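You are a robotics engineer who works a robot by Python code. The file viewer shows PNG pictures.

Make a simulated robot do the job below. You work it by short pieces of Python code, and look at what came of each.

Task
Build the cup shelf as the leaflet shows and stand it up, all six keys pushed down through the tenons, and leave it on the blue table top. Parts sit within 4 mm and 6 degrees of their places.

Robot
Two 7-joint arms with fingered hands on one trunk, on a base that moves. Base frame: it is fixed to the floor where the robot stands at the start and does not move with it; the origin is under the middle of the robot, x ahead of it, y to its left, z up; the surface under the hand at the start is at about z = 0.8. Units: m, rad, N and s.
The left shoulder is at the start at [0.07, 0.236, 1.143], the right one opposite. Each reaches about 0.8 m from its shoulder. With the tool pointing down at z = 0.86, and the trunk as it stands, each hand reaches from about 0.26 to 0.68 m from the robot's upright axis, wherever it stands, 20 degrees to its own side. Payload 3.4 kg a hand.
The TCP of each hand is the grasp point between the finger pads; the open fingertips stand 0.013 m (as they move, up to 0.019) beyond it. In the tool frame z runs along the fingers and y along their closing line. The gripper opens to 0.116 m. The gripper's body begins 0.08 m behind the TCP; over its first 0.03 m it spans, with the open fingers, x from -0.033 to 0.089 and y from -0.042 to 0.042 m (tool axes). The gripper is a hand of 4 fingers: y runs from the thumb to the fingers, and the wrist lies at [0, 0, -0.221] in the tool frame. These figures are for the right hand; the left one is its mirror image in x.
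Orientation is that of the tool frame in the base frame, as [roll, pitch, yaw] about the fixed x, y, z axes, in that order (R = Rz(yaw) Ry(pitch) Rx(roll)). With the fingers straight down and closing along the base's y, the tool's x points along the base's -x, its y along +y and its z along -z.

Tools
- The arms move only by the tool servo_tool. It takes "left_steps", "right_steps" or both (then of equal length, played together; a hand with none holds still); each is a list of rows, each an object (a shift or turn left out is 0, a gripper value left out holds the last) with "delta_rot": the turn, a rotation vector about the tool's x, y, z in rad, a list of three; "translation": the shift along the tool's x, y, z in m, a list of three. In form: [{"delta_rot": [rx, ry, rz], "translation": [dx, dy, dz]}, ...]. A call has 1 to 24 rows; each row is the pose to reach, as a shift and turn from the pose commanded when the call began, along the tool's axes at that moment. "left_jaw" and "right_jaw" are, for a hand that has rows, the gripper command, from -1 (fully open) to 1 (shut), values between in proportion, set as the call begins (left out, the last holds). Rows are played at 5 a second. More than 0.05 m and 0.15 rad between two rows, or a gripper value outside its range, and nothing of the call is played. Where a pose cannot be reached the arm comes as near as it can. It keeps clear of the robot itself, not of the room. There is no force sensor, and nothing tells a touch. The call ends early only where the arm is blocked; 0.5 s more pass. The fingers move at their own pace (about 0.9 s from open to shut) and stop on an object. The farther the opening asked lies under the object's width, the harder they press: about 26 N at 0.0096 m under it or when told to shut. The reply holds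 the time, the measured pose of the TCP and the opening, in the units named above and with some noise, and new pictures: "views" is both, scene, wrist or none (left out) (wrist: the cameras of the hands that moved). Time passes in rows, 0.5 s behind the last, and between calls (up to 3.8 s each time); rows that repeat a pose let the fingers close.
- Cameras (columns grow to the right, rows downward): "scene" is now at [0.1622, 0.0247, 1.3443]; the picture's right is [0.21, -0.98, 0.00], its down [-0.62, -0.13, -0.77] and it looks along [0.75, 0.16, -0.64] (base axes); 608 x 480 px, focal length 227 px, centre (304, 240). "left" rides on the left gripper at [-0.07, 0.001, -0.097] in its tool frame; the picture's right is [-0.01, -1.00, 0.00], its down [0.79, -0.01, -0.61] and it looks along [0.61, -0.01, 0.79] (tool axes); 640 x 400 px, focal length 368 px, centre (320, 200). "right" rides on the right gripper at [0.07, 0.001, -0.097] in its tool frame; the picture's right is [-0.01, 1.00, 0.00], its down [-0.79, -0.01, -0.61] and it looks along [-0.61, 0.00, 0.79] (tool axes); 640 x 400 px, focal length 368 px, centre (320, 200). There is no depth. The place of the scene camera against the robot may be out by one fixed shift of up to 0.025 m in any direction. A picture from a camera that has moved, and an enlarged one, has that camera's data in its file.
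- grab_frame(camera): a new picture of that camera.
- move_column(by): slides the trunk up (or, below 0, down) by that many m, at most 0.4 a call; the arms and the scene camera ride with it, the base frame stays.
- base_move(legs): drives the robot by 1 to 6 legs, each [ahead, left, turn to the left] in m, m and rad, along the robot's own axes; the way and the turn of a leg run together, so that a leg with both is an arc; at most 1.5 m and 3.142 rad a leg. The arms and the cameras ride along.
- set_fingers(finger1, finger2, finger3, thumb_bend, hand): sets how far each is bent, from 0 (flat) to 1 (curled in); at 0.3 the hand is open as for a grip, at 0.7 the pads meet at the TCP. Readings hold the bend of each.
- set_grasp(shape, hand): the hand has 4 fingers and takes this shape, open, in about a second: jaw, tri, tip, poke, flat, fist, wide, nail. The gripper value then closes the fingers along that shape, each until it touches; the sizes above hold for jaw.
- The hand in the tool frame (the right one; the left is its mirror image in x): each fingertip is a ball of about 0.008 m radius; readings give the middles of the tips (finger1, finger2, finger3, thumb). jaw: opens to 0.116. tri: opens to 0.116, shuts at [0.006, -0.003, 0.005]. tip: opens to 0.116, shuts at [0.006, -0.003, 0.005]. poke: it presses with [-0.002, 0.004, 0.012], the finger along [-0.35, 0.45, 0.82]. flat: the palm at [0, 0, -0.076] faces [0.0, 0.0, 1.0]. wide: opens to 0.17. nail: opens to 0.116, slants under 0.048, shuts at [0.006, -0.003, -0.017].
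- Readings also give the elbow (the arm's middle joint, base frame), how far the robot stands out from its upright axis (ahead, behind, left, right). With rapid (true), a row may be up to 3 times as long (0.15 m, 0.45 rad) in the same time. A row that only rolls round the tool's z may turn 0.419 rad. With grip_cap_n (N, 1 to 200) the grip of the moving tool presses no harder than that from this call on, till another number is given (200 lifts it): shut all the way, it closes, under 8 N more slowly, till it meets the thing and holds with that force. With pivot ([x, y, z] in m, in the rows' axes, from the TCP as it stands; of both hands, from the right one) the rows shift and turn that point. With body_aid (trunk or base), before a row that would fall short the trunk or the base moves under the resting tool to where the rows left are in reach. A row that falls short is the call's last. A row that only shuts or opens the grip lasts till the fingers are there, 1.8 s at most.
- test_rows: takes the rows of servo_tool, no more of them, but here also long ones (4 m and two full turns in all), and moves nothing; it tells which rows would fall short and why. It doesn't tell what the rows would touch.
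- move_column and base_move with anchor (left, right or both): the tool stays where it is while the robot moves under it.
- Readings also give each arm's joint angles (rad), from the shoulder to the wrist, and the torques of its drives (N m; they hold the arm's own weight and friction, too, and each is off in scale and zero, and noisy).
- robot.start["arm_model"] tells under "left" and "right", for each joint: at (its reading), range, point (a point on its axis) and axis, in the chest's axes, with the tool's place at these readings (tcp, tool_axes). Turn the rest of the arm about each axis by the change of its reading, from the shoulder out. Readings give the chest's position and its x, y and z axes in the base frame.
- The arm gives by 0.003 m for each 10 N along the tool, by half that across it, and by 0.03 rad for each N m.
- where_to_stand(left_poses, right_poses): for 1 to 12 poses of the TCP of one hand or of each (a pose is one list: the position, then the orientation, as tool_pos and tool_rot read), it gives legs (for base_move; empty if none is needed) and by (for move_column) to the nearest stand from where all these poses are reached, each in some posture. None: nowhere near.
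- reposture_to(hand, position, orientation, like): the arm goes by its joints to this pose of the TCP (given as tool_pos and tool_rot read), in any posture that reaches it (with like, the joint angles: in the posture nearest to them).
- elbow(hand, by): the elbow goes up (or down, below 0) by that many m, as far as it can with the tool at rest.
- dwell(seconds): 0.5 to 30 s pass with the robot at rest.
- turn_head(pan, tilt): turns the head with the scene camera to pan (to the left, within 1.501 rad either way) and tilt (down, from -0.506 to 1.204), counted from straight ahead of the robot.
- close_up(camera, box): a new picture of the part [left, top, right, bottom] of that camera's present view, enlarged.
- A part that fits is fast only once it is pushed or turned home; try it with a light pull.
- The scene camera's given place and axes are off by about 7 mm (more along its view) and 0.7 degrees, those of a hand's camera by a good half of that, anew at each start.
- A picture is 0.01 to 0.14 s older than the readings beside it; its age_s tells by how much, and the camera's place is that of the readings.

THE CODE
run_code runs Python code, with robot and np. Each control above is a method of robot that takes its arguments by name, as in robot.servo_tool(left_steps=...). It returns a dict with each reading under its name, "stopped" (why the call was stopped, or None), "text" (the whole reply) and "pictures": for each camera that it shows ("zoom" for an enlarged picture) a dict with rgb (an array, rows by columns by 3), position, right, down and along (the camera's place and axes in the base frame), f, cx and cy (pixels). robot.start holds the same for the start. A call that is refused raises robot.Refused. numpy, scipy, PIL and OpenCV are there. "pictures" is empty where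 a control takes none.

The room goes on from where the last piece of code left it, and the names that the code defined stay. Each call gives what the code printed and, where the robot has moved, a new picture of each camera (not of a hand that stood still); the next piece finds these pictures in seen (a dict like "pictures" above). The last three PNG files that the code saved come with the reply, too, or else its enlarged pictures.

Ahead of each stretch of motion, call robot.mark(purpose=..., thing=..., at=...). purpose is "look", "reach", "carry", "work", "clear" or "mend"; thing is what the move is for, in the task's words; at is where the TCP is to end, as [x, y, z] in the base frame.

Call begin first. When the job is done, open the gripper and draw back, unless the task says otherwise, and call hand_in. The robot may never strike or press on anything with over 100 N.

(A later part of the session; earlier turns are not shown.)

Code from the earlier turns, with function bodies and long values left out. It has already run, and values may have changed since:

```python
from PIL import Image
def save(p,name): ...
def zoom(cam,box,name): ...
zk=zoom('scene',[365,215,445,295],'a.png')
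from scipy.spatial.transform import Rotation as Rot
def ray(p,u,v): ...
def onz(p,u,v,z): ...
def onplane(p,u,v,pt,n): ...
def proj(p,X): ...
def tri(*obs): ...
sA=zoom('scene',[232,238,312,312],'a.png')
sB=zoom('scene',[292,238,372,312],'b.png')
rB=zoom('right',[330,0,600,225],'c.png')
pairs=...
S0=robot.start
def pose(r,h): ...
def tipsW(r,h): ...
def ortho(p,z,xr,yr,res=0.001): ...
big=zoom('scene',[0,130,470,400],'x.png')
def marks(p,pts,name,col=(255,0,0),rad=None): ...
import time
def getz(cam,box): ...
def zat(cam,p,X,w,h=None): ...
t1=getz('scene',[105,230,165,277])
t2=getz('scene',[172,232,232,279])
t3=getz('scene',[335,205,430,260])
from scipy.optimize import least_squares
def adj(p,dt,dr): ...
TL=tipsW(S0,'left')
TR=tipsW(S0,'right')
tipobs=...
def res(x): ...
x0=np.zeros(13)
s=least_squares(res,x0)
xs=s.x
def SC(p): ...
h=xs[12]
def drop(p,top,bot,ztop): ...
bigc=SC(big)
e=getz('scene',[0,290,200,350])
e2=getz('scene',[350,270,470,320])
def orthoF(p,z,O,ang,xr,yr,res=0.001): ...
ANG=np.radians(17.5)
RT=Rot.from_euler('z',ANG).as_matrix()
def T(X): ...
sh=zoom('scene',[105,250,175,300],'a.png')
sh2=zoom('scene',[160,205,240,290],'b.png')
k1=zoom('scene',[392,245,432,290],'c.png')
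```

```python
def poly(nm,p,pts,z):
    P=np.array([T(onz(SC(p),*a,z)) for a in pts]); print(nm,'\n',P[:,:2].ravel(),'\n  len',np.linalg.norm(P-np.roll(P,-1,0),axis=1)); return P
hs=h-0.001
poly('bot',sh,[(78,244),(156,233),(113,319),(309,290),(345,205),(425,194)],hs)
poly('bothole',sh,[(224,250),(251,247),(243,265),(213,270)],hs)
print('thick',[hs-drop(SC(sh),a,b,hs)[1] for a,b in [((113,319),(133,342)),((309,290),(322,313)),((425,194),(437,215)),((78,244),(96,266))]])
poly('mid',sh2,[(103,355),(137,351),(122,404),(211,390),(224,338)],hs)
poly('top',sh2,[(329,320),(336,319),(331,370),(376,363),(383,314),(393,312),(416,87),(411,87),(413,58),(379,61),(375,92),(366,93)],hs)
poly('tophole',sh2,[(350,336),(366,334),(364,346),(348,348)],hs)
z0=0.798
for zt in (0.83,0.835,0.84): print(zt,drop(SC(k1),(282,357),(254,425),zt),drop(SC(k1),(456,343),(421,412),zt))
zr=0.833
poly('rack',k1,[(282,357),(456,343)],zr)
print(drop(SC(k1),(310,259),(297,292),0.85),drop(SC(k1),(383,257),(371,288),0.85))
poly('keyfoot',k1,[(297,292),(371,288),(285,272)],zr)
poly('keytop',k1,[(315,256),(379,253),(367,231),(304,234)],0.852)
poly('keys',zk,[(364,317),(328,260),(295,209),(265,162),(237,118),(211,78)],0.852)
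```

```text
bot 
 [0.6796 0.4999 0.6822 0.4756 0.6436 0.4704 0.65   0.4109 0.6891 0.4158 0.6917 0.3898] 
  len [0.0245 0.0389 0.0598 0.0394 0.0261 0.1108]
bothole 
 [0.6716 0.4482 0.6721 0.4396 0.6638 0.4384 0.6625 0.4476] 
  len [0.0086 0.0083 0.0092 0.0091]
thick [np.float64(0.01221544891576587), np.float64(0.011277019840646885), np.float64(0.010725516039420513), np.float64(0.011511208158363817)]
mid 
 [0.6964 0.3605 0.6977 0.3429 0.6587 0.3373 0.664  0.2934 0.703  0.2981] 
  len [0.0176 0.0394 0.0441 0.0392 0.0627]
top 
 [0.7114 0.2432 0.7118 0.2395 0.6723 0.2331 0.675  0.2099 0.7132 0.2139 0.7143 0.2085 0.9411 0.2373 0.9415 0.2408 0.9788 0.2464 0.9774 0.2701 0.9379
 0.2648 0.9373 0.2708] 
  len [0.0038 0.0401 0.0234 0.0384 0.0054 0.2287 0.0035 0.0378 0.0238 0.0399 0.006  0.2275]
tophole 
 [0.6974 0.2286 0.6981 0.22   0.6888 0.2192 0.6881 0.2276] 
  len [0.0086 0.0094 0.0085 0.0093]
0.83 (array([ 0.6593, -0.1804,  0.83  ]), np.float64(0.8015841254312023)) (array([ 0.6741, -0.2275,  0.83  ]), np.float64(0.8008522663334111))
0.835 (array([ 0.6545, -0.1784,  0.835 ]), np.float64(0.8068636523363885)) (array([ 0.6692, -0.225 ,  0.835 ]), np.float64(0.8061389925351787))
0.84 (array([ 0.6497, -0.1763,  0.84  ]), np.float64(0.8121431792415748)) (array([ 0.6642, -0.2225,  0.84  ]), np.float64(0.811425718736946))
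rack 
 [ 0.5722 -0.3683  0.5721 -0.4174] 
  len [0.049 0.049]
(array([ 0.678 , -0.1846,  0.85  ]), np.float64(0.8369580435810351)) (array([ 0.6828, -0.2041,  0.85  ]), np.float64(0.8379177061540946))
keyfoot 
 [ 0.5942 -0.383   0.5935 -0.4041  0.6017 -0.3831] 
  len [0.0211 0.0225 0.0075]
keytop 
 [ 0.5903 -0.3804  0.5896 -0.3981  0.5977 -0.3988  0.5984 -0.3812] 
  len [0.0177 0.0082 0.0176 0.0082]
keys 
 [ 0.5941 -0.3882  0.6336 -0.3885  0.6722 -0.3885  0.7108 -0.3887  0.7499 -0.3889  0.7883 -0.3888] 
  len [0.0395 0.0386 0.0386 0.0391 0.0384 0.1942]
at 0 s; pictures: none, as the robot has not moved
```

```python
AM=robot.start['arm_model']
def fk(hand,q,full=False):
    m=AM[hand]; R=np.eye(3); t=np.zeros(3); pts=[];axs=[]
    for i in range(7):
        a=np.array(m['axis'][i]);a=a/np.linalg.norm(a);p=np.array(m['point'][i])
        pts.append(R@p+t);axs.append(R@a)
        Ri=Rot.from_rotvec(a*(q[i]-m['at'][i])).as_matrix()
        t=R@(p-Ri@p)+t; R=R@Ri
    P=R@np.array(m['tcp'])+t; Rm=R@np.array(m['tool_axes']).T
    return (P,Rm,np.array(pts),np.array(axs)) if full else (P,Rm)
def ik(hand,P,R,q0,it=60,center=0.0):
    rg=np.array(AM[hand]['range']); q=np.array(q0,float); mid=rg.mean(1); hw=(rg[:,1]-rg[:,0])/2
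    for k in range(it):
        p,Rm,pts,axs=fk(hand,q,True)
        e=np.r_[P-p,0.3*Rot.from_matrix(R@Rm.T).as_rotvec()]
        J=np.vstack([np.cross(axs,p-pts).T,0.3*axs.T])
        Ji=J.T@np.linalg.inv(J@J.T+1e-4*np.eye(6))
        dq=Ji@e
        if center and k<it-8: dq+=(np.eye(7)-Ji@J)@(-center*((q-mid)/hw)**5/hw)
        n=np.abs(dq).max(); dq*=min(1,0.4/max(n,1e-9))
        q=np.clip(q+dq,rg[:,0]+0.01,rg[:,1]-0.01)
        if not center and np.linalg.norm(e)<2e-4: break
    p,Rm=fk(hand,q); err=np.linalg.norm(np.r_[P-p,0.3*Rot.from_matrix(R@Rm.T).as_rotvec()])
    return q,err,np.min(np.minimum(q-rg[:,0],rg[:,1]-q))
def frame(z,x):
    z=np.array(z,float);z/=np.linalg.norm(z);x=np.array(x,float);x=x-z*np.dot(x,z);x/=np.linalg.norm(x)
    return np.stack([x,np.cross(z,x),z],1)
c20,s20=np.cos(np.radians(20)),np.sin(np.radians(20))
Rposes={'pickA':([0.663,0.039,0.822],frame([0,0,-1],[1,-0.09,0])),
'holdA':([0.61,0.165,0.923],frame([0,1,0],[0,0,1])),
'key1':([0.61,-0.40,0.838],frame([c20,0,-s20],[0,0,1])),
'key6':([0.81,-0.40,0.838],frame([c20,0,-s20],[0,0,1])),
'insLo':([0.61,0.15,0.85],frame([0,c20,-s20],[0,0,1])),
'insHi':([0.61,0.15,1.05],frame([0,c20,-s20],[0,0,1])),
'pickB':([0.648,-0.142,0.822],frame([0,0,-1],[1,-0.09,0]))}
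Lposes={'bot':([0.76,0.455,0.822],frame([0,0,-1],[-1,-0.13,0])),
'mid':([0.775,0.33,0.822],frame([0,0,-1],[-1,-0.13,0])),
'top':([0.826,0.24,0.822],frame([0,0,-1],[-1,-0.13,0])),
'iLo':([0.61,0.25,0.835],frame([0,0,-1],[0,-1,0])),
'iHi':([0.61,0.285,1.0],frame([0,0,-1],[0,-1,0])),
'half':([0.63,0.285,1.04],frame([0,0,-1],[-1,0,0])),
'turned':([0.62,0.285,1.0],frame([0,0,-1],[0,1,0]))}
rng=np.random.default_rng(0)
def sols(hand,P,R,n=12):
    rg=np.array(AM[hand]['range']);out=[]
    for k in range(n):
        q,e,m=ik(hand,P,R,rng.uniform(rg[:,0],rg[:,1]),70,0.3)
        if e<0.002 and not any(np.abs(q-o[0]).max()<0.4 for o in out): out.append((q,m))
    return sorted(out,key=lambda o:-o[1])
t=time.time()
ch=np.array([0.25,0.0,1.143])
for hand,PS in(('right',Rposes),('left',Lposes)):
    for k,(P,R) in PS.items():
        o=sols(hand,np.array(P)-ch,R)
        print(hand,k)
        for q,m in o[:3]: print('   ',np.round(q,2),round(m,2),np.round(fk(hand,q,True)[2][3]+ch,2))
print(time.time()-t)
```

```text
right pickA
    [ 1.41  0.16 -1.7   1.54 -1.72  1.41 -0.07] 0.56 [ 0.59 -0.25  1.1 ]
    [ 0.66 -0.07 -0.88  1.54  0.5  -2.    2.67] 0.01 [ 0.5  -0.2   0.94]
right holdA
    [ 1.06  0.48 -1.72  1.78  0.46  0.31  2.12] 0.74 [ 0.54 -0.34  1.02]
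    [ 0.2   0.18 -0.75  1.78  1.62 -0.81  0.32] 0.58 [ 0.39 -0.27  0.88]
    [ 1.34  0.4  -2.04  1.78 -2.04 -0.48 -1.47] 0.53 [ 0.57 -0.32  1.07]
right key1
    [-0.8  -0.01  0.63  2.28  1.31 -0.58  0.61] 0.23 [ 0.14 -0.25  0.94]
    [2.63 1.21 2.3  2.28 2.02 1.18 1.1 ] 0.23 [ 0.37 -0.5   1.2 ]
    [ 0.29  1.82 -1.52  2.28  1.94  0.96  1.  ] 0.23 [ 0.31 -0.51  1.18]
right key6
    [-0.23  0.89 -0.07  1.82  0.09 -0.33  2.37] 0.63 [ 0.31 -0.45  0.97]
    [-0.15  0.31  0.3   1.82 -2.44  0.57 -1.94] 0.42 [ 0.31 -0.33  0.88]
    [ 0.78  1.39 -1.45  1.82  2.47  0.52  0.58] 0.4 [ 0.37 -0.5   1.09]
right insLo
    [ 0.26  0.24 -0.82  1.79  1.26 -0.89  0.63] 0.64 [ 0.41 -0.28  0.89]
    [ 0.8   0.49 -1.42  1.79 -1.49  0.39 -2.42] 0.58 [ 0.5  -0.34  0.97]
    [ 1.3   0.43 -1.98  1.79  0.54  0.11  2.19] 0.58 [ 0.56 -0.33  1.06]
right insHi
    [ 0.72  0.27 -0.83  2.07  1.25 -1.05  1.28] 0.44 [ 0.51 -0.29  0.95]
    [ 0.79  0.33 -0.9   2.07 -1.85  0.97 -1.83] 0.44 [ 0.52 -0.3   0.97]
    [ 2.08  0.42 -2.11  2.07 -2.01 -0.16 -0.88] 0.44 [ 0.55 -0.33  1.26]
right pickB
    [ 1.52  0.78 -1.84  2.01 -1.73  1.31 -0.23] 0.5 [ 0.53 -0.41  1.13]
left bot
    [ 1.46  1.1  -1.74  1.23 -1.53  1.3  -1.31] 0.7 [0.47 0.47 1.12]
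    [ 0.92  1.03 -0.91  1.23 -1.9   1.54 -1.34] 0.46 [0.46 0.46 1.06]
    [ 1.69 -0.11  2.09  1.23  1.26  1.14 -2.47] 0.29 [0.59 0.23 1.16]
left mid
    [ 1.41  0.94 -1.65  1.4  -1.63  1.35 -0.97] 0.66 [0.5  0.44 1.11]
    [ 1.39  0.94 -1.63  1.4   1.5  -1.36  2.17] 0.65 [0.5  0.44 1.11]
    [ 1.03  0.89 -1.1   1.4   1.24 -1.55  2.13] 0.45 [0.49 0.43 1.06]
left top
    [ 1.3   0.6  -1.44  1.13 -1.76  1.46 -0.92] 0.55 [0.55 0.37 1.08]
    [ 1.05  0.52 -0.96  1.13  1.03 -1.65  2.15] 0.36 [0.54 0.35 1.03]
    [ 0.78 -0.03  0.06  1.13 -0.06 -1.91  1.66] 0.1 [0.53 0.23 0.97]
left iLo
    [ 0.79  1.21 -1.04  2.23  1.24 -1.56 -2.19] 0.28 [0.41 0.48 1.07]
    [ 1.45  1.25 -1.75  2.23 -1.78  1.36  1.01] 0.28 [0.43 0.49 1.13]
    [ 1.03  1.24 -1.3   2.23 -1.85  1.48  0.98] 0.28 [0.42 0.48 1.09]
left iHi
    [-0.31  1.98  0.47  2.23  1.96 -1.44 -2.35] 0.29 [0.38 0.48 1.25]
    [-0.28  2.01  0.42  2.23 -1.16  1.41  0.78] 0.29 [0.38 0.48 1.26]
    [ 1.92  1.36 -1.67  2.23 -1.36  1.72  0.87] 0.29 [0.4  0.5  1.17]
left half
    [-0.31  2.08  0.53  2.1   2.08 -1.47  2.29] 0.42 [0.38 0.47 1.28]
    [ 2.06  1.27 -1.72  2.1  -1.28  1.78 -0.73] 0.23 [0.41 0.49 1.19]
left turned
    [-0.32  2.04  0.45  2.19  1.99 -1.39  0.76] 0.33 [0.38 0.47 1.26]
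    [-0.32  2.04  0.46  2.19 -1.15  1.39 -2.38] 0.33 [0.38 0.47 1.26]
    [ 1.91  1.34 -1.66  2.19  1.77 -1.72  0.86] 0.29 [0.4  0.49 1.17]
12.843266487121582
at 0 s; pictures: none, as the robot has not moved
```

```python
th=ANG+0.003; D=(RT@np.array([0.22,0.01,0]))[:2]-np.array([0.0022,0.0017])
V=np.array([[np.sin(th)/th,-(1-np.cos(th))/th],[(1-np.cos(th))/th,np.sin(th)/th]])
al=np.linalg.solve(V,D); print(al,th)
robot.mark(purpose='reach',thing='first side of the cup shelf',at=[float(v) for v in RT@np.array([0.663,0.039,0.822])])
r=robot.base_move(legs=[[float(al[0]),float(al[1]),float(th)]]); print(r['text'])
r=robot.turn_head(pan=0.15,tilt=0.9); print(r['text']); last=r
```

```text
[0.2144 0.0419] 0.30843261909900765
time: 2.6
left_tool_pos: [0.4805, 0.4986, 1.0863]
left_tool_rot: [-3.139, -0.002, -2.822]
left_opening: 0.1159
left_shape: jaw
left_bend: [0.3, 0.3, 0.3, 0.3]
left_fingertips: [[-0.0187, 0.0657, 0.005], [0.0189, 0.0655, 0.005], [0.0201, -0.0657, 0.0049], [-0.0186, -0.0654, 0.0051]]
left_joint angles: [-0.223, 2.142, 0.501, 1.939, 2.169, -1.567, 2.147]
left_joint torques: [5.79, 6.39, 5.3, -3.68, -0.03, 0.13, 0.01]
left_elbow: [0.1772, 0.5505, 1.2925]
right_tool_pos: [0.7522, 0.2059, 1.0474]
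right_tool_rot: [-3.139, -0.001, -2.822]
right_opening: 0.1159
right_shape: jaw
right_bend: [0.3, 0.3, 0.3, 0.3]
right_fingertips: [[0.0194, 0.0663, 0.0046], [-0.0191, 0.0658, 0.0047], [-0.019, -0.066, 0.005], [0.0189, -0.0661, 0.0049]]
right_joint angles: [1.684, 0.117, -1.288, 0.92, -1.663, 1.874, 2.377]
right_joint torques: [13.46, -0.59, 4.56, 0.98, -0.1, -0.01, -0.03]
right_elbow: [0.6027, -0.0448, 1.1831]
trunk travel left (down, up): [-0.65, 0.29]
robot x, y, heading: [0.2016, 0.0745, 0.321]
stands out: [0.617, 0.263, 0.537, 0.314]
chest position: [0.203, 0.0754, 1.1435]
chest axes: [[0.949, 0.3151, -0.0024], [-0.3151, 0.949, -0.001], [0.002, 0.0017, 1.0]]
head pan, tilt: [0.211, 0.689]
time: 3.7
left_tool_pos: [0.481, 0.499, 1.086]
left_tool_rot: [-3.139, -0.002, -2.822]
left_opening: 0.1159
left_shape: jaw
left_bend: [0.3, 0.3, 0.3, 0.3]
left_fingertips: [[-0.0187, 0.0657, 0.005], [0.0189, 0.0655, 0.005], [0.0201, -0.0657, 0.0049], [-0.0186, -0.0654, 0.0051]]
left_joint angles: [-0.223, 2.142, 0.501, 1.937, 2.169, -1.567, 2.147]
left_joint torques: [6.38, 6.16, 5.43, -3.51, -0.02, 0.09, 0.05]
left_elbow: [0.1772, 0.5505, 1.2925]
right_tool_pos: [0.7526, 0.2063, 1.0471]
right_tool_rot: [-3.139, -0.001, -2.822]
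right_opening: 0.1159
right_shape: jaw
right_bend: [0.3, 0.3, 0.3, 0.3]
right_fingertips: [[0.0194, 0.0663, 0.0046], [-0.0191, 0.0658, 0.0047], [-0.019, -0.066, 0.005], [0.0189, -0.0661, 0.0049]]
right_joint angles: [1.684, 0.115, -1.288, 0.918, -1.663, 1.874, 2.375]
right_joint torques: [13.67, 0.22, 4.51, 1.07, -0.1, 0.03, -0.03]
right_elbow: [0.6027, -0.0448, 1.1831]
trunk travel left (down, up): [-0.65, 0.29]
robot x, y, heading: [0.2016, 0.0745, 0.321]
stands out: [0.618, 0.263, 0.537, 0.313]
chest position: [0.2033, 0.0757, 1.1435]
chest axes: [[0.949, 0.3151, -0.0028], [-0.3151, 0.949, -0.0011], [0.0023, 0.002, 1.0]]
head pan, tilt: [0.152, 0.899]
at 4 s; pictures: scene, right, left
```

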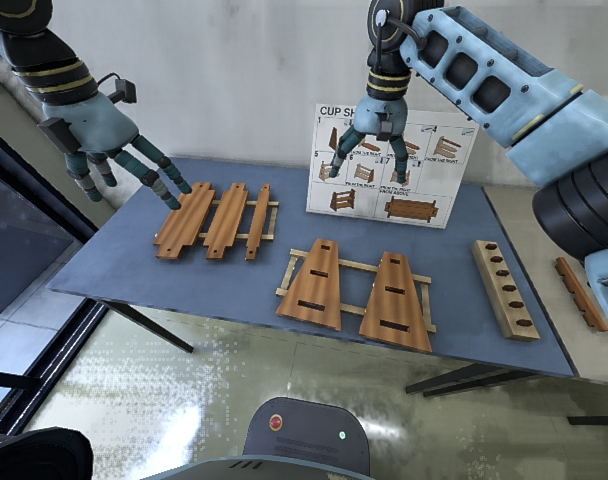

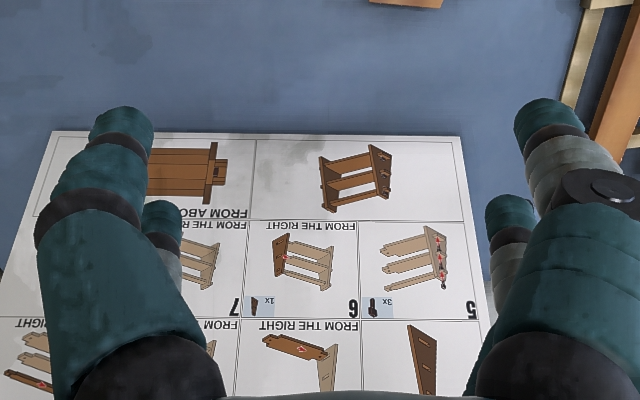

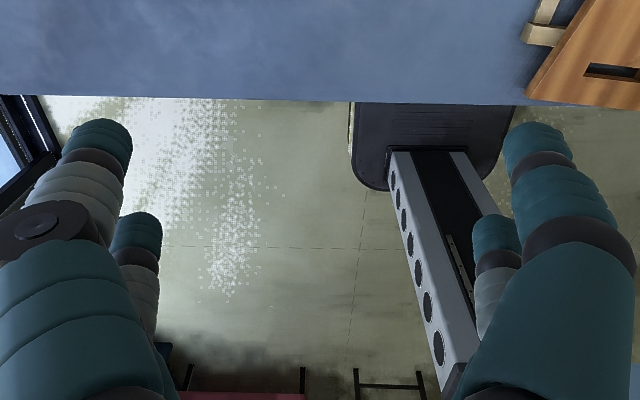

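```python
zoom('right',[350,220,480,325],'a.png'); zoom('right',[300,135,420,220],'b.png')
for i in range(4):
    for cam in ('scene','right'):
        r=robot.grab_frame(camera=cam); p=r['pictures'][cam]; print(cam,p['position'],p['along'],p['right'])
print(r.keys()); print(r['text'])
z=zoom('scene',[455,230,560,350],'c.png')
```

```text
scene [0.3367 0.1365 1.3226] [ 0.5523  0.2815 -0.7847] [ 0.4549 -0.8905  0.0007]
right [0.6878 0.1845 1.146 ] [ 0.5763  0.1827 -0.7965] [-0.3049  0.9524 -0.0021]
scene [0.3367 0.1365 1.3226] [ 0.5523  0.2815 -0.7847] [ 0.4549 -0.8905  0.0007]
right [0.6878 0.1845 1.146 ] [ 0.5763  0.1827 -0.7965] [-0.3049  0.9524 -0.0021]
scene [0.3367 0.1365 1.3226] [ 0.5523  0.2815 -0.7847] [ 0.4549 -0.8905  0.0007]
right [0.6878 0.1845 1.146 ] [ 0.5763  0.1827 -0.7965] [-0.3049  0.9524 -0.0021]
scene [0.3367 0.1365 1.3226] [ 0.5523  0.2815 -0.7847] [ 0.4549 -0.8905  0.0007]
right [0.6878 0.1845 1.146 ] [ 0.5763  0.1827 -0.7965] [-0.3049  0.9524 -0.0021]
dict_keys(['stopped', 'text', 'taken', 'pictures'])
taken
at 4 s; pictures: a.png, b.png, c.png
```

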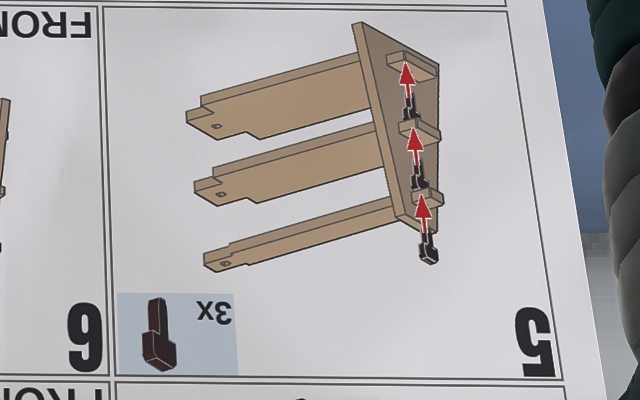

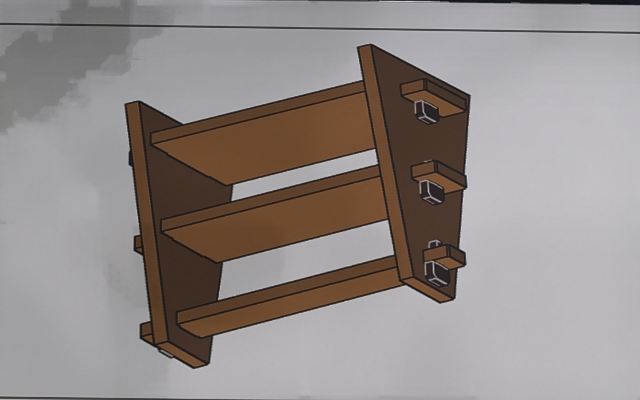

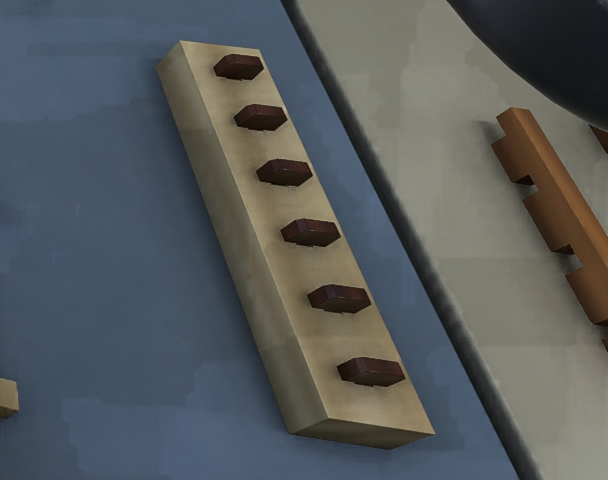

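```python
lib=r'''
import numpy as np, cv2
from scipy.spatial.transform import Rotation as Rot
from scipy.optimize import least_squares
from scipy.ndimage import map_coordinates, gaussian_filter
from PIL import Image
def H(R=np.eye(3),p=(0,0,0)):
    M=np.eye(4);M[:3,:3]=R;M[:3,3]=p;return M
def E(x): return H(Rot.from_rotvec(x[3:6]).as_matrix(),x[:3])
def LOG(M): return np.r_[M[:3,3],Rot.from_matrix(M[:3,:3]).as_rotvec()]
inv=np.linalg.inv
def ap(M,P): return np.asarray(P)@M[:3,:3].T+M[:3,3]
def rect(a,b,w,h): return np.array([[a-w/2,b-h/2],[a+w/2,b-h/2],[a+w/2,b+h/2],[a-w/2,b+h/2]])
def geom(kind,D):
    if kind=='side':
        o=np.array([[-D['b']/2,0],[D['b']/2,0],[D['t']/2,D['H']],[-D['t']/2,D['H']]])
        return [o]+[rect(0,D['z%d'%i],D['sw%d'%i],D['sh']) for i in (1,2,3)],D['T']
    if kind[:5]=='shelf':
        i=kind[5];w=D['w'+i]/2;t=D['tw'+i]/2;l=D['L']/2;e=l+D['tl']
        o=np.array([[-t,-e],[t,-e],[t,-l],[w,-l],[w,l],[t,l],[t,e],[-t,e],[-t,l],[-w,l],[-w,-l],[-t,-l]])
        return [o]+[rect(0,s*(l+D['hc']),D['hw'],D['hl']) for s in (-1,1)],D['S']
    if kind=='key':
        w=D['kw']/2;s=D['ks']/2;h=D['kh'];l=D['kl'];c=D['kc'];c2=D['kc2']
        return [np.array([[-s,-l],[s,-l],[s,0],[w,0],[w,h-c2],[w-c,h],[-w+c,h],[-w,h-c2],[-w,0],[-s,0]])],D['kt']
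    if kind=='krack':
        return [rect(0,0,D['rw'],D['rl'])],D['rh']
def edges(kind,D):
    loops,T=geom(kind,D);out=[]
    for L in loops:
        n=len(L)
        for i in range(n):
            a,b=L[i],L[(i+1)%n]
            out+=[[[*a,T/2],[*b,T/2]],[[*a,-T/2],[*b,-T/2]],[[*a,-T/2],[*a,T/2]]]
    return np.array(out)
_sd={}
def sdf(kind,D):
    loops,T=geom(kind,D);key=(kind,np.round(np.concatenate(loops),4).tobytes())
    if key not in _sd:
        lo=loops[0].min(0)-0.002;hi=loops[0].max(0)+0.002;r=0.0001
        m=np.zeros(((hi-lo)/r).astype(int)[::-1]+1,np.uint8)
        for i,L in enumerate(loops): cv2.fillPoly(m,[np.round((L-lo)/r).astype(np.int32)],0 if i else 1)
        _sd[key]=(cv2.distanceTransform(m,cv2.DIST_L2,3)*r,lo,r)
    return _sd[key]+(T,)
def hidden(P,C,objs,D,eps=0.0003):
    hid=np.zeros(len(P),bool)
    for kind,M in objs:
        m,lo,r,T=sdf(kind,D);Mi=inv(M);p=ap(Mi,P);d=ap(Mi,C)-p
        d=np.where(np.abs(d)<1e-9,1e-9,d)
        L=np.r_[lo,-T/2+eps];U=np.r_[lo+np.array(m.shape[::-1])*r,T/2-eps]
        a=(L-p)/d;b=(U-p)/d
        t0=np.maximum(np.minimum(a,b).max(1),0);t1=np.minimum(np.maximum(a,b).min(1),1);ok=t1>t0
        s=np.linspace(0,1,30)**2
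        q=p[:,None,:2]+d[:,None,:2]*(t0[:,None]+(t1-t0)[:,None]*s)[...,None]
        ij=np.clip(((q-lo)/r).round().astype(int),0,np.array(m.shape[::-1])-1)
        hid|=ok&(m[ij[...,1],ij[...,0]]>eps).any(1)
    return hid
def pj(v,Mc,P):
    c=ap(inv(Mc),P);return np.stack([v['cx']+v['f']*c[...,0]/c[...,2],v['cy']+v['f']*c[...,1]/c[...,2]],-1),c[...,2]
def samples(v,Mc,kind,M,objs,D,step=7):
    Ed=edges(kind,D);Hh,W=v['rgb'].shape[:2];idx=[];ts=[]
    a,za=pj(v,Mc,ap(M,Ed[:,0]));b,zb=pj(v,Mc,ap(M,Ed[:,1]))
    for i in range(len(Ed)):
        if min(za[i],zb[i])<0.02: n=60;mg=0.01
        else:
            l=np.linalg.norm(a[i]-b[i])
            if l<7: continue
            n=int(min(max(2,l/step),250));mg=min(0.35,max(3.5/l,0.0012/np.linalg.norm(Ed[i,0]-Ed[i,1])))
        idx+=[i]*n;ts+=list(np.linspace(mg,1-mg,n))
    idx=np.array(idx,int);ts=np.array(ts)
    if not len(idx): return idx,ts,np.zeros((0,2)),np.zeros((0,2))
    P=ap(M,Ed[idx,0]+(Ed[idx,1]-Ed[idx,0])*ts[:,None]);u,z=pj(v,Mc,P)
    u2,_=pj(v,Mc,ap(M,Ed[idx,0]+(Ed[idx,1]-Ed[idx,0])*(ts[:,None]+1e-3)))
    ok=(z>0.02)&(u[:,0]>5)&(u[:,0]<W-5)&(u[:,1]>5)&(u[:,1]<Hh-5)
    idx,ts,P,u,u2=idx[ok],ts[ok],P[ok],u[ok],u2[ok]
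    ok=~hidden(P,Mc[:3,3],objs,D)
    t=(u2-u)[ok];t/=np.linalg.norm(t,axis=1)[:,None]+1e-12
    return idx[ok],ts[ok],u[ok],t
def measure(v,Mc,kind,M,objs,D,R):
    idx,ts,u,t=samples(v,Mc,kind,M,objs,D)
    if not len(idx): return None
    if 'g' not in v: v['g']=np.sqrt(gaussian_filter(np.asarray(v['rgb'],float),(0.7,0.7,0))+4)*16
    n=np.stack([-t[:,1],t[:,0]],1);s=np.arange(-R-3,R+3.01,0.5);al=np.array([-2.5,-1.2,0,1.2,2.5])
    Q=u[:,None,None]+n[:,None,None]*s[None,:,None,None]+t[:,None,None]*al[None,None,:,None]
    I=np.stack([map_coordinates(v['g'][...,c],[Q[...,1]-0.5,Q[...,0]-0.5],order=1,mode='nearest') for c in range(3)],-1)
    pr=I.mean(2);g=np.linalg.norm(np.gradient(pr,0.5,axis=1),axis=2)
    ga=np.linalg.norm(I[:,:,-1]-I[:,:,0],axis=2)/5
    pk=np.zeros_like(g,bool);pk[:,1:-1]=(g[:,1:-1]>=g[:,:-2])&(g[:,1:-1]>=g[:,2:])
    sc=np.where(pk&(g>3.0)&(ga<0.35*g+0.6)&(np.abs(s)<=R),np.sqrt(np.minimum(g,25))*np.exp(-0.5*(s/(0.6*R))**2),0)
    k=np.clip(sc.argmax(1),5,len(s)-6);r=np.arange(len(k));ok=sc.max(1)>0
    gm,g0,gp=g[r,k-1],g[r,k],g[r,k+1];off=s[k]+0.5*np.clip(0.5*(gm-gp)/(gm-2*g0+gp-1e-9),-1,1)
    c1,c2=pr[r,k-5],pr[r,k+5]
    wood=lambda c:(c[:,0]>c[:,1]*1.03)&(c[:,0]>c[:,2]*1.04)
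    teal=lambda c:(c[:,1]>c[:,0]*1.10)&(c[:,2]<c[:,1]*1.09)
    ok&=(wood(c1)|wood(c2))&~teal(c1)&~teal(c2)
    um=u+n*off[:,None]
    if v.get('mask') is not None:
        ij=np.clip(um.astype(int),0,np.array(v['mask'].shape[::-1])-1);ok&=~v['mask'][ij[:,1],ij[:,0]]
    if not ok.any(): return None
    return idx[ok],ts[ok],um[ok],n[ok]
def resid(v,Mc,kind,M,D,m,Ed=None):
    idx,ts,um,n=m
    if Ed is None: Ed=edges(kind,D)
    u,z=pj(v,Mc,ap(M,Ed[idx,0]+(Ed[idx,1]-Ed[idx,0])*ts[:,None]))
    return ((u-um)*n).sum(1)
def overlay(v,Mc,objs,D,name=None,pts=None,extra=()):
    im=np.ascontiguousarray(np.asarray(v['rgb']).astype(np.uint8)).copy()
    for kind,M in objs:
        _,_,u,_=samples(v,Mc,kind,M,list(objs)+list(extra),D,step=4)
        for a in u: im[int(a[1]),int(a[0])]=(0,255,0)
    if pts is not None:
        for X,rad in pts:
            u,z=pj(v,Mc,np.array(X,float))
            if z>0.02: cv2.circle(im,(int((u[0]-.5)*16),int((u[1]-.5)*16)),int(16*rad*v['f']/z),(255,0,0),1,cv2.LINE_AA,4)
    if name: Image.fromarray(im).save(name)
    return im
'''
open('vis.py','w').write(lib); exec(lib)
WB=H(RT.T)   # base -> table-aligned frame W
def mkview(p,cam):
    Rm=np.array([p['right'],p['down'],p['along']],float).T; U,_,Vt=np.linalg.svd(Rm)
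    return dict(cam=cam,rgb=np.asarray(p['rgb']),f=p['f'],cx=p['cx'],cy=p['cy'],M=WB@H(U@Vt,p['position']))
CAL={'scene':np.zeros(6),'left':np.zeros(6),'right':np.zeros(6)}
m0=mkview(sB,'scene')['M']; m1=mkview(SC(sB),'scene')['M']
shiftR=xs[:3]
def CM(v,cal=None): return v['M']@E((cal or CAL)[v['cam']])
def grab(cam): return mkview(robot.grab_frame(camera=cam)['pictures'][cam],cam)
def zv(cam,box): return mkview(getz(cam,box),cam)
def zP(cam,P,pad=6,minw=None,full=None):
    v=full or grab(cam); u,_=pj(v,CM(v),np.atleast_2d(P)); Hh,W=v['rgb'].shape[:2]
    lo=u.min(0)-pad;hi=u.max(0)+pad;c=(lo+hi)/2
    w=min(max(hi[0]-lo[0],(hi[1]-lo[1])*W/Hh,minw or W/6),W);hh=w*Hh/W
    l=min(max(c[0]-w/2,0),W-w);t=min(max(c[1]-hh/2,0),Hh-hh)
    return zv(cam,[l,t,l+w,t+hh])
def vz(v,u,w,z):
    M=CM(v);d=M[:3,:3]@np.array([(u-v['cx'])/v['f'],(w-v['cy'])/v['f'],1]);return M[:3,3]+d*(z-M[2,3])/d[2]
vs=grab('scene'); Rc=Rot.from_euler('z',0.321).as_matrix()
CAL['scene']=np.r_[vs['M'][:3,:3].T@(RT.T@Rc@xs[:3]),LOG(inv(m0)@m1)[3:]]
print(CAL,CM(vs))
D=dict(b=0.1436,t=0.057,H=0.2255,T=0.013,z1=0.0355,z2=0.1205,z3=0.2035,sw1=0.0612,sw2=0.045,sw3=0.025,sh=0.0127,
 w1=0.111,w2=0.079,w3=0.033,tw1=0.06,tw2=0.044,tw3=0.0237,L=0.228,tl=0.039,hc=0.019,hw=0.0088,hl=0.009,S=0.0117,
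 kw=0.022,ks=0.008,kh=0.015,kl=0.022,kc=0.002,kc2=0.003,kt=0.008,rw=0.049,rl=0.25,rh=0.029)
vA=zv('scene',[262,232,390,336]); vB=zv('scene',[330,245,468,355]); vS=zv('scene',[145,175,285,270])
save(vA,'a.png');save(vB,'b.png');save(vS,'c.png')
```

```text
{'scene': array([-0.0008, -0.0037,  0.0106, -0.0011, -0.0025,  0.0062]), 'left': array([0., 0., 0., 0., 0., 0.]), 'right': array([0., 0., 0., 0., 0., 0.])} [[ 0.1628 -0.7754  0.6101  0.3714]
 [-0.9867 -0.1247  0.1047  0.0313]
 [-0.0051 -0.619  -0.7854  1.3166]
 [ 0.      0.      0.      1.    ]]
at 4 s; pictures: a.png, b.png, c.png
```

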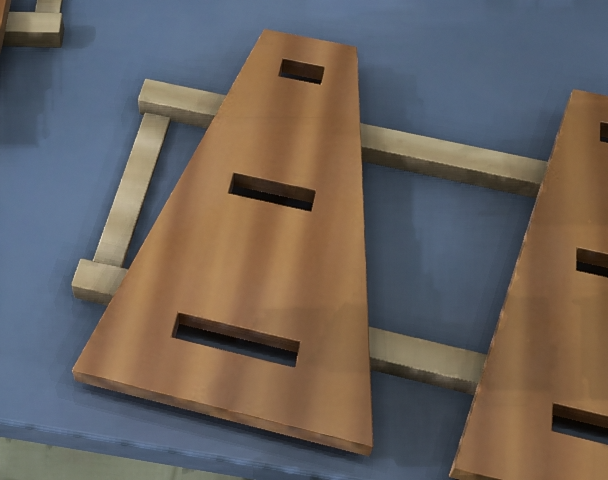

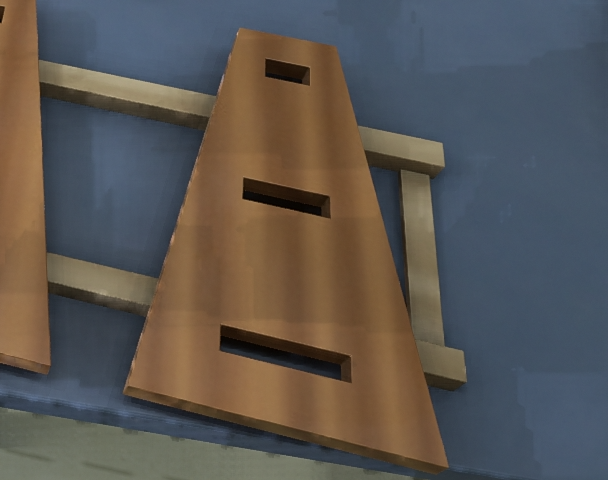

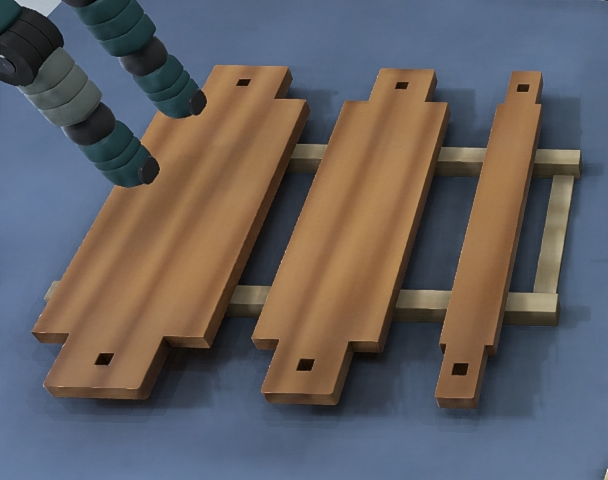

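```python
lib2=r'''
def solve(X0,prior,obs,Rs=(8,4,2.5),extra=None,verbose=True,sig=0.5):
    # X0: dict name->vector; prior: name->(mean,sigma); obs(X)-> (D,[(view,Mc,[(kind,M)...],[occluders])])
    names=list(X0);sz=[np.size(X0[n]) for n in names];off=np.r_[0,np.cumsum(sz)]
    un=lambda x:{n:x[off[i]:off[i+1]] for i,n in enumerate(names)}
    x=np.concatenate([np.atleast_1d(X0[n]).astype(float) for n in names])
    for R in Rs:
        Dd,ob=obs(un(x));ms=[]
        for i,(v,Mc,objs,occ) in enumerate(ob):
            for j,(kind,M) in enumerate(objs):
                m=measure(v,Mc,kind,M,list(objs)+list(occ),Dd,R)
                if m is not None:
                    cnt=np.bincount(m[0])[m[0]];ms.append((i,j,m,1/np.sqrt(np.maximum(cnt/6,1))))
        c=max(0.6,R/4)
        def f(x,raw=False):
            X=un(x);Dd,ob=obs(X);r=[];Ec={}
            for i,j,m,w in ms:
                v,Mc,objs,_=ob[i];kind,M=objs[j]
                if kind not in Ec: Ec[kind]=edges(kind,Dd)
                e=resid(v,Mc,kind,M,Dd,m,Ec[kind])
                r.append(e if raw else np.sign(e)*c*np.sqrt(np.log1p((e/c)**2))*w/sig)
            if raw: return r
            for n,(mu,sg) in prior.items(): r.append(np.atleast_1d((X[n]-mu)/sg))
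            if extra: r.append(np.atleast_1d(extra(X)))
            return np.concatenate(r)
        s=least_squares(f,x,x_scale='jac',max_nfev=15);x=s.x
    sd=un(np.sqrt(np.abs(np.diag(np.linalg.pinv(s.jac.T@s.jac)))))
    if verbose: print('fit',[(i,ob[i][2][j][0],len(e),round(float(np.median(np.abs(e))),2)) for (i,j,m,w),e in zip(ms,f(x,True))])
    return un(x),sd
def flat(x,y,yaw,z): # plate lying, local b along heading yaw
    return H(Rot.from_euler('z',yaw-np.pi/2).as_matrix(),(x,y,z))
'''
open('vis.py','a').write(lib2); exec(lib2)
def init2(v,a,b,z,mid=False):
    p=vz(v,*a,z);q=vz(v,*b,z);d=q-p;c=(p+q)/2 if mid else p
    return np.array([c[0],c[1],np.arctan2(d[1],d[0])])
def mid(v,a,b,z): return (vz(v,*a,z)+vz(v,*b,z))/2
def init4(v,a1,a2,b1,b2,z,m=False):
    p=mid(v,a1,a2,z);q=mid(v,b1,b2,z);d=q-p;c=(p+q)/2 if m else p
    return np.array([c[0],c[1],np.arctan2(d[1],d[0])])
X0=dict(A=init4(vA,(72,372),(372,447),(264,30),(357,46),h),B=init4(vB,(125,386),(447,467),(239,28),(335,45),h),
 S1=init4(vS,(43,388),(144,388),(216,66),(289,67),h-.001,1),S2=init4(vS,(261,393),(335,393),(380,69),(436,70),h-.001,1),S3=init4(vS,(435,399),(476,399),(513,71),(542,71),h-.001,1))
print(X0)
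oldv=[mkview(p,'scene') for p in (sA,sB,sh,sh2)]; oldr=mkview(rB,'right')
cal0=LOG(inv(m0)@m1); calr0=LOG(inv(oldr['M'])@mkview(adj(rB,xs[6:9],xs[9:12]),'right')['M'])
ob=[('side',flat(*X0['A'],h-.0065)),('side',flat(*X0['B'],h-.0065))]+[('shelf%d'%i,flat(*X0['S%d'%i],h-.007)) for i in (1,2,3)]
overlay(vA,CM(vA),ob,D,'a.png');overlay(vS,CM(vS),ob,D,'b.png');overlay(oldv[1],oldv[1]['M']@E(cal0),ob,D,'c.png')
```

```text
{'A': array([ 0.5362,  0.0534, -0.089 ]), 'B': array([ 0.5207, -0.1263, -0.0885]), 'S1': array([0.7948, 0.4628, 0.1274]), 'S2': array([0.8108, 0.3391, 0.1264]), 'S3': array([0.8227, 0.2446, 0.1271])}
at 4 s; pictures: a.png, b.png, c.png
```

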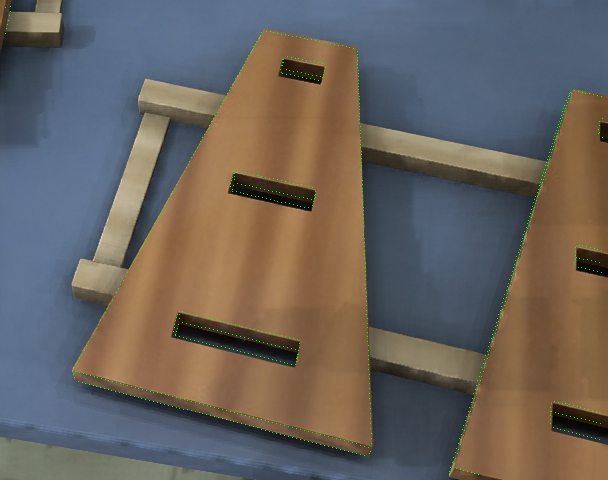

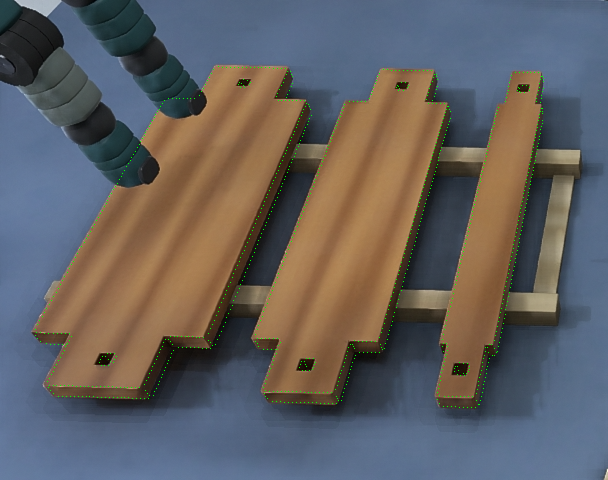

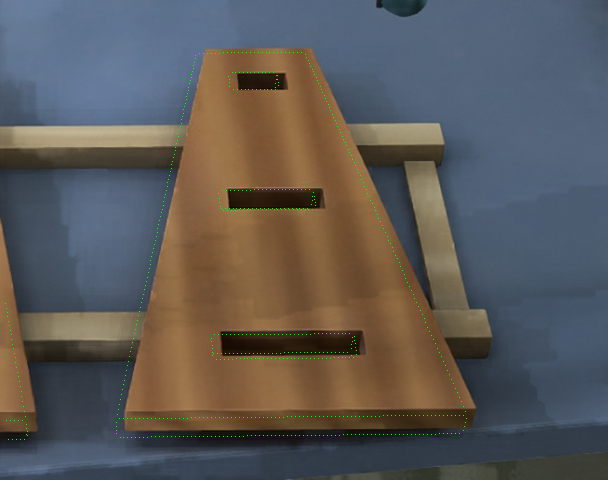

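```python
def corners(kind,M,D): return ap(M,edges(kind,D).reshape(-1,3))
vfull=grab('scene')
sv=[vA,vB]
for i in (1,2,3):
    M=ob[1+i][1]
    for s_ in (-1,1): sv.append(zP('scene',ap(M,[[0,s_*0.12,0]]),full=vfull))
for M in (ob[0][1],ob[1][1]):
    for b_ in (0.04,0.18): sv.append(zP('scene',ap(M,[[0,b_,0]]),full=vfull))
vl=zv('left',[500,0,640,110])
DN=['b','t','H','T','z1','z2','z3','sw1','sw2','sw3','sh','w1','w2','w3','tw1','tw2','tw3','L','tl','hc','hw','hl','S']
D0=dict(D)
def mkD(X): 
    d=dict(D); d.update(dict(zip(DN,X['D']))); return d
def lying(X,Dd):
    z=X['zr'][0]
    return [('side',flat(*X['A'],z+Dd['T']/2)),('side',flat(*X['B'],z+Dd['T']/2))]+[('shelf%d'%i,flat(*X['S%d'%i],z+Dd['S']/2)) for i in (1,2,3)]
def obs(X):
    Dd=mkD(X);o=lying(X,Dd);O=E([X['odo'][0],X['odo'][1],0,0,0,X['odo'][2]])
    out=[(v,v['M']@E(X['scene']),o,[]) for v in sv]
    out+=[(v,O@v['M']@E(X['scene']+np.r_[X['d0'],0,0,0]+(cal0-CAL0s)),o,[]) for v in oldv]
    out+=[(oldr,O@oldr['M']@E(X['right']),o[:2],[])]
    return Dd,out
CAL0s=CAL['scene'].copy()
X1=dict(X0);X1.update(zr=[h-.013],D=np.array([D[k] for k in DN]),scene=CAL['scene'],right=calr0,odo=np.array([-0.003,0.004,0]),d0=np.zeros(3))
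s6=np.r_[[0.003]*3,[0.006]*3]
pri=dict(D=(X1['D'],0.002),scene=(CAL0s,np.r_[[0.002]*3,[0.005]*3]),right=(np.zeros(6),s6),odo=(0,np.array([.01,.01,.02])),d0=(0,0.001))
t=time.time();X1,sd=solve(X1,pri,obs,Rs=(10,5,2.5),verbose=False);print(time.time()-t)
for k in X1: print(k,X1[k],sd[k] if k!='D' else '')
print({k:round(v*1000,2) for k,v in mkD(X1).items()})
Dd,o=obs(X1)
for n,i in zip('abc',(2,9,-1)): overlay(o[i][0],o[i][1],o[i][2],Dd,n+'.png')
```

```text
19.36286735534668
A [ 0.538   0.0551 -0.0854] [0.0017 0.0017 0.0013]
B [ 0.5225 -0.125  -0.0853] [0.0017 0.0018 0.0014]
S1 [0.7966 0.4672 0.1282] [0.0023 0.0026 0.0011]
S2 [0.8127 0.3429 0.1285] [0.0023 0.0022 0.0012]
S3 [0.8249 0.2483 0.1284] [0.0023 0.002  0.0012]
zr [0.8131] [0.0024]
D [0.1443 0.0562 0.2263 0.0136 0.034  0.1183 0.2005 0.0611 0.045  0.025  0.0129 0.1102 0.0802 0.0339 0.06   0.044  0.0238 0.2304 0.04   0.0189 0.0089
 0.0087 0.0115] 
scene [-0.0019 -0.0031  0.0119  0.0026 -0.004   0.004 ] [0.0017 0.0017 0.0016 0.0006 0.0011 0.0009]
right [-0.0022  0.0029 -0.0021  0.0026 -0.0029  0.0065] [0.0018 0.0017 0.002  0.0011 0.0014 0.0012]
odo [-0.004   0.0021  0.0034] [0.0013 0.0011 0.0001]
d0 [-0.0003 -0.0004 -0.0004] [0.001  0.0007 0.0008]
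{'b': np.float64(144.27), 't': np.float64(56.19), 'H': np.float64(226.33), 'T': np.float64(13.57), 'z1': np.float64(33.97), 'z2': np.float64(118.27), 'z3': np.float64(200.52), 'sw1': np.float64(61.12), 'sw2': np.float64(44.96), 'sw3': np.float64(24.97), 'sh': np.float64(12.92), 'w1': np.float64(110.22), 'w2': np.float64(80.19), 'w3': np.float64(33.94), 'tw1': np.float64(59.98), 'tw2': np.float64(43.96), 'tw3': np.float64(23.77), 'L': np.float64(230.42), 'tl': np.float64(40.04), 'hc': np.float64(18.94), 'hw': np.float64(8.91), 'hl': np.float64(8.75), 'S': np.float64(11.46), 'kw': 22.0, 'ks': 8.0, 'kh': 15.0, 'kl': 22.0, 'kc': 2.0, 'kc2': 3.0, 'kt': 8.0, 'rw': 49.0, 'rl': 250.0, 'rh': 29.0}
at 4 s; pictures: a.png, b.png, c.png
```

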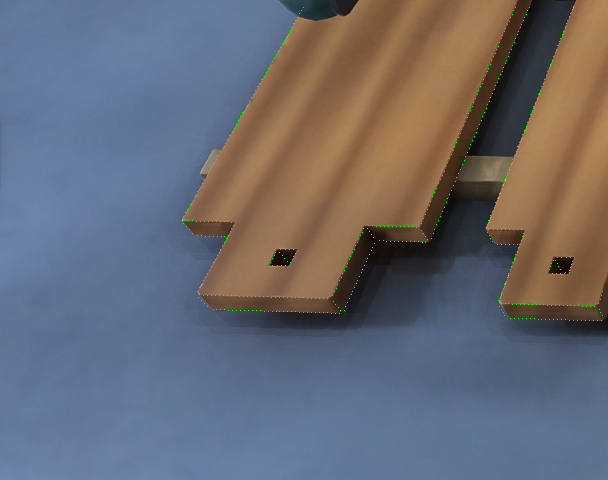

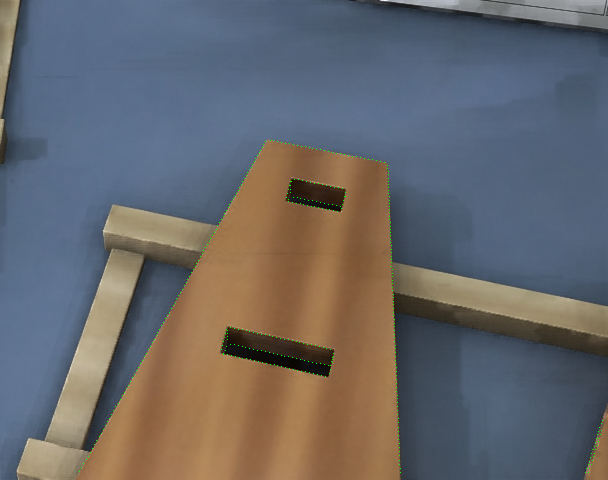

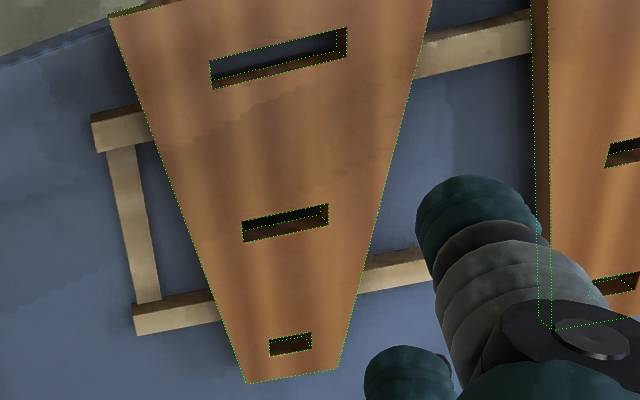

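```python
D.update(b=.144,t=.056,H=.226,T=.014,z1=.034,z2=.118,z3=.2002,sw1=.061,sw2=.045,sw3=.025,sh=.013,w1=.110,w2=.080,w3=.034,tw1=.06,tw2=.044,tw3=.024,L=.23,tl=.04,hc=.019,hw=.009,hl=.009,S=.012)
CAL['scene']=X1['scene'].copy();CAL['right']=X1['right'].copy()
lib3=r'''
from scipy.spatial.transform import Slerp
def rT(r,h):
    p,R=pose(r,h);return WB@H(R,p)
TCLOG={'left':[],'right':[]};TC={}
def logTC(r,h,v):
    TCLOG[h].append(inv(rT(r,h))@v['M']);b=TCLOG[h][0]
    TC[h]=b@E(np.median([LOG(inv(b)@m) for m in TCLOG[h]],0) if len(TCLOG[h])>8 else np.mean([LOG(inv(b)@m) for m in TCLOG[h]],0))
def tool(h,v=None): return (v or grab(h))['M']@inv(TC[h])
def lerp(A,B,s):
    return H(A[:3,:3]@Rot.from_rotvec(s*Rot.from_matrix(A[:3,:3].T@B[:3,:3]).as_rotvec()).as_matrix(),A[:3,3]+(B[:3,3]-A[:3,3])*s)
def dist(A,B): d=LOG(inv(A)@B);return np.linalg.norm(d[:3]),np.linalg.norm(d[3:])
def path(Ps,v=0.04,w=0.135,n=None,blend=0.35,ease=True):
    # Ps: poses, first is the start; v,w per segment or scalars; corners are rounded
    m=len(Ps)-1;v=np.broadcast_to(v,m);w=np.broadcast_to(w,m)
    du=np.array([max(dist(Ps[i],Ps[i+1])[0]/v[i],dist(Ps[i],Ps[i+1])[1]/w[i],1e-3) for i in range(m)]);t=np.r_[0,np.cumsum(du)]
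    def lin(x):
        i=min(max(np.searchsorted(t,x)-1,0),m-1);return lerp(Ps[i],Ps[i+1],np.clip((x-t[i])/du[i],0,1))
    def at(x):
        for i in range(1,m):
            b=blend*min(du[i-1],du[i])
            if abs(x-t[i])<b:
                s=(x-t[i]+b)/(2*b);return lerp(lerp(lin(t[i]-b),Ps[i],s),lerp(Ps[i],lin(t[i]+b),s),s)
        return lin(x)
    N=n or int(np.ceil(t[-1]+(1.2 if ease and t[-1]>1.5 else 0)))
    sp=np.ones(N)
    if ease and N>=3: sp[0]=0.55;sp[-1]=0.4
    return [at(x) for x in np.cumsum(sp)/sp.sum()*t[-1]]
def rows(ref,Ts):
    out=[]
    for M in Ts:
        d=LOG(inv(ref)@M);out.append(dict(translation=[float(a) for a in d[:3]],delta_rot=[float(a) for a in d[3:]]))
    return out
CMD={};NOW={};ST={}
def after(r,hands=('left','right'),quiet=False):
    ST['r']=r
    for h in ('left','right'):
        v=grab(h);logTC(r,h,v);NOW[h]=tool(h,v)
        if h in hands and not quiet:
            e=LOG(inv(CMD[h])@NOW[h]) if h in CMD else np.zeros(6);Rm=NOW[h][:3,:3]
            print(h,'pos',NOW[h][:3,3],'err mm',np.round(Rm@e[:3]*1000,2),'mrad',np.round(Rm@e[3:]*1000,1),'open',r[h+'_opening'],'q',r[h+'_joint angles'])
    if r['stopped']: print('STOPPED',r['stopped'])
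    if not quiet: print('t',r['time'],'chest',r['chest position'])
def test(**P):
    r=robot.test_rows(**{h+'_steps':rows(CMD[h],Ts) for h,Ts in P.items()});print(r['text']);return r
def play(left=None,right=None,**kw):
    P={h:list(Ts) for h,Ts in(('left',left),('right',right)) if Ts is not None};N=max(len(a) for a in P.values())
    for h in P: P[h]+= [P[h][-1]]*(N-len(P[h]))
    k=int(np.ceil(N/24));cuts=[round(i*N/k) for i in range(k+1)]
    for a,b in zip(cuts[:-1],cuts[1:]):
        r=robot.servo_tool(**{h+'_steps':rows(CMD[h],P[h][a:b]) for h in P},**kw)
        for h in P: CMD[h]=P[h][b-1]
        if r['stopped']: print(r['text']);break
    after(r,tuple(P));return r
def mark(purpose,thing,M): robot.mark(purpose=purpose,thing=thing,at=[float(a) for a in (inv(WB)@M)[:3,3]])
def sh3(M,d): return H(np.eye(3),d)@M
def pr(M):
    B=inv(WB)@M;return [float(a) for a in B[:3,3]],[float(a) for a in Rot.from_matrix(B[:3,:3]).as_euler('xyz')]
def chest(r=None):
    r=r or ST['r'];A=np.array(r['chest axes']).T;U,_,Vt=np.linalg.svd(A);return WB@H(U@Vt,r['chest position'])
def simq(h,Ts,q=None,center=0):
    q=np.array(ST['r'][h+'_joint angles'] if q is None else q);Ci=inv(chest());out=[]
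    for M in Ts:
        L=Ci@M;q,e,m=ik(h,L[:3,3],L[:3,:3],q,30,center);out.append(np.r_[q,e,m])
    return np.array(out)
'''
open('mot.py','w').write(lib3); exec(lib3)
for h_ in('left','right'): logTC(S0,h_,mkview(S0['pictures'][h_],h_))
after(last)
for h_ in('left','right'): CMD[h_]=NOW[h_].copy(); print(TC[h_])
zr=X1['zr'][0]; MA=flat(*X1['A'],zr+.007); MB=flat(*X1['B'],zr+.007)
# tool in the side's frame: z into the top face, x toward the narrow end
GS=H(frame([0,0,-1],[0,1,0]),(0,0.13,0.0025))
TgA=MA@GS; print(TgA)
pre=sh3(TgA,(0,0,0.075))
# roll the way that takes joint 7 down
for sgn in(1,-1):
    Rm=CMD['right'][:3,:3]@Rot.from_rotvec([0,0,sgn*np.pi/2]).as_matrix()
    midp=H(Rm,(CMD['right'][:3,3]+pre[:3,3])/2+np.array([-0.01,0,0.01]))
    P=path([CMD['right'],midp,pre],w=0.146);print(sgn,len(P),simq('right',P)[-1])
# table edge
e=zv('scene',[150,300,300,340]);save(e,'a.png')
```

```text
left pos [0.6095 0.3318 1.0857] err mm [0. 0. 0.] mrad [0. 0. 0.] open 0.1159 q [-0.223, 2.142, 0.501, 1.937, 2.169, -1.567, 2.147]
right pos [ 0.78   -0.0307  1.0476] err mm [0. 0. 0.] mrad [0. 0. 0.] open 0.1159 q [1.684, 0.115, -1.288, 0.918, -1.663, 1.874, 2.375]
t 3.7 chest [0.2033, 0.0757, 1.1435]
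[[-0.0107  0.7945  0.6071 -0.0696]
 [-0.9999 -0.0078 -0.0074  0.0001]
 [-0.0011 -0.6072  0.7946 -0.0971]
 [ 0.      0.      0.      1.    ]]
[[-0.0093 -0.795  -0.6065  0.0688]
 [ 1.     -0.008  -0.005   0.0005]
 [-0.0009 -0.6065  0.7951 -0.0982]
 [ 0.      0.      0.      1.    ]]
[[ 0.9964 -0.0853  0.      0.6675]
 [-0.0853 -0.9964  0.      0.044 ]
 [ 0.      0.     -1.      0.8226]
 [ 0.      0.      0.      1.    ]]
1 24 [ 0.6213 -0.3914 -0.4146  1.4805 -0.1187 -1.9971  2.1896  0.0814  0.01  ]
-1 23 [ 1.4321  0.1759 -1.4828  1.4716 -1.7133  1.6199 -0.184   0.      0.3872]
at 4 s; pictures: a.png
```

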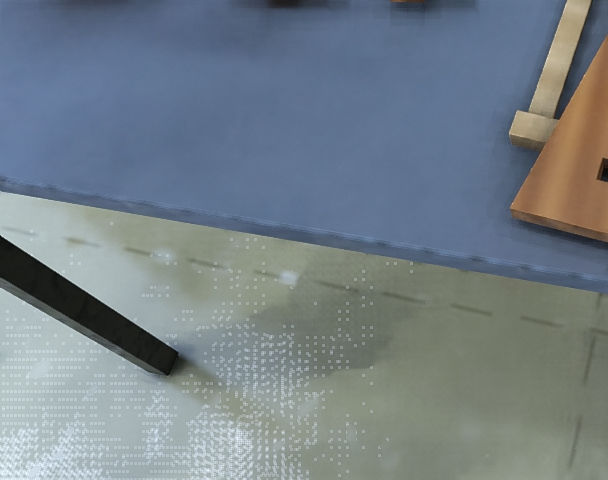

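```python
print('edge',vz(e,350,232,0.798),vz(e,100,194,0.798),'rail end',vz(e,509,135,zr),vz(e,516,111,zr))
rr=test(right=P)
if 'short' not in rr['text'] or 'no row' in rr['text'].lower():
    mark('reach','first side',TgA); r=play(right=P)
```

```text
edge [0.5263 0.2179 0.798 ] [0.5237 0.369  0.798 ] rail end [0.5916 0.1403 0.8131] [0.6072 0.1399 0.8131]
every row is in reach
right fingertips at the last pose, as now bent (base frame): [[0.657, 0.182, 0.893], [0.62, 0.173, 0.893], [0.591, 0.302, 0.893], [0.628, 0.31, 0.894]]
right pos [0.6684 0.0422 0.8969] err mm [ 0.93 -1.82 -0.73] mrad [ 3.1  0.6 -1.9] open 0.1159 q [1.464, 0.194, -1.515, 1.496, -1.677, 1.595, -0.171]
t 9.7 chest [0.2031, 0.0757, 1.1434]
at 10 s; pictures: scene, right
```

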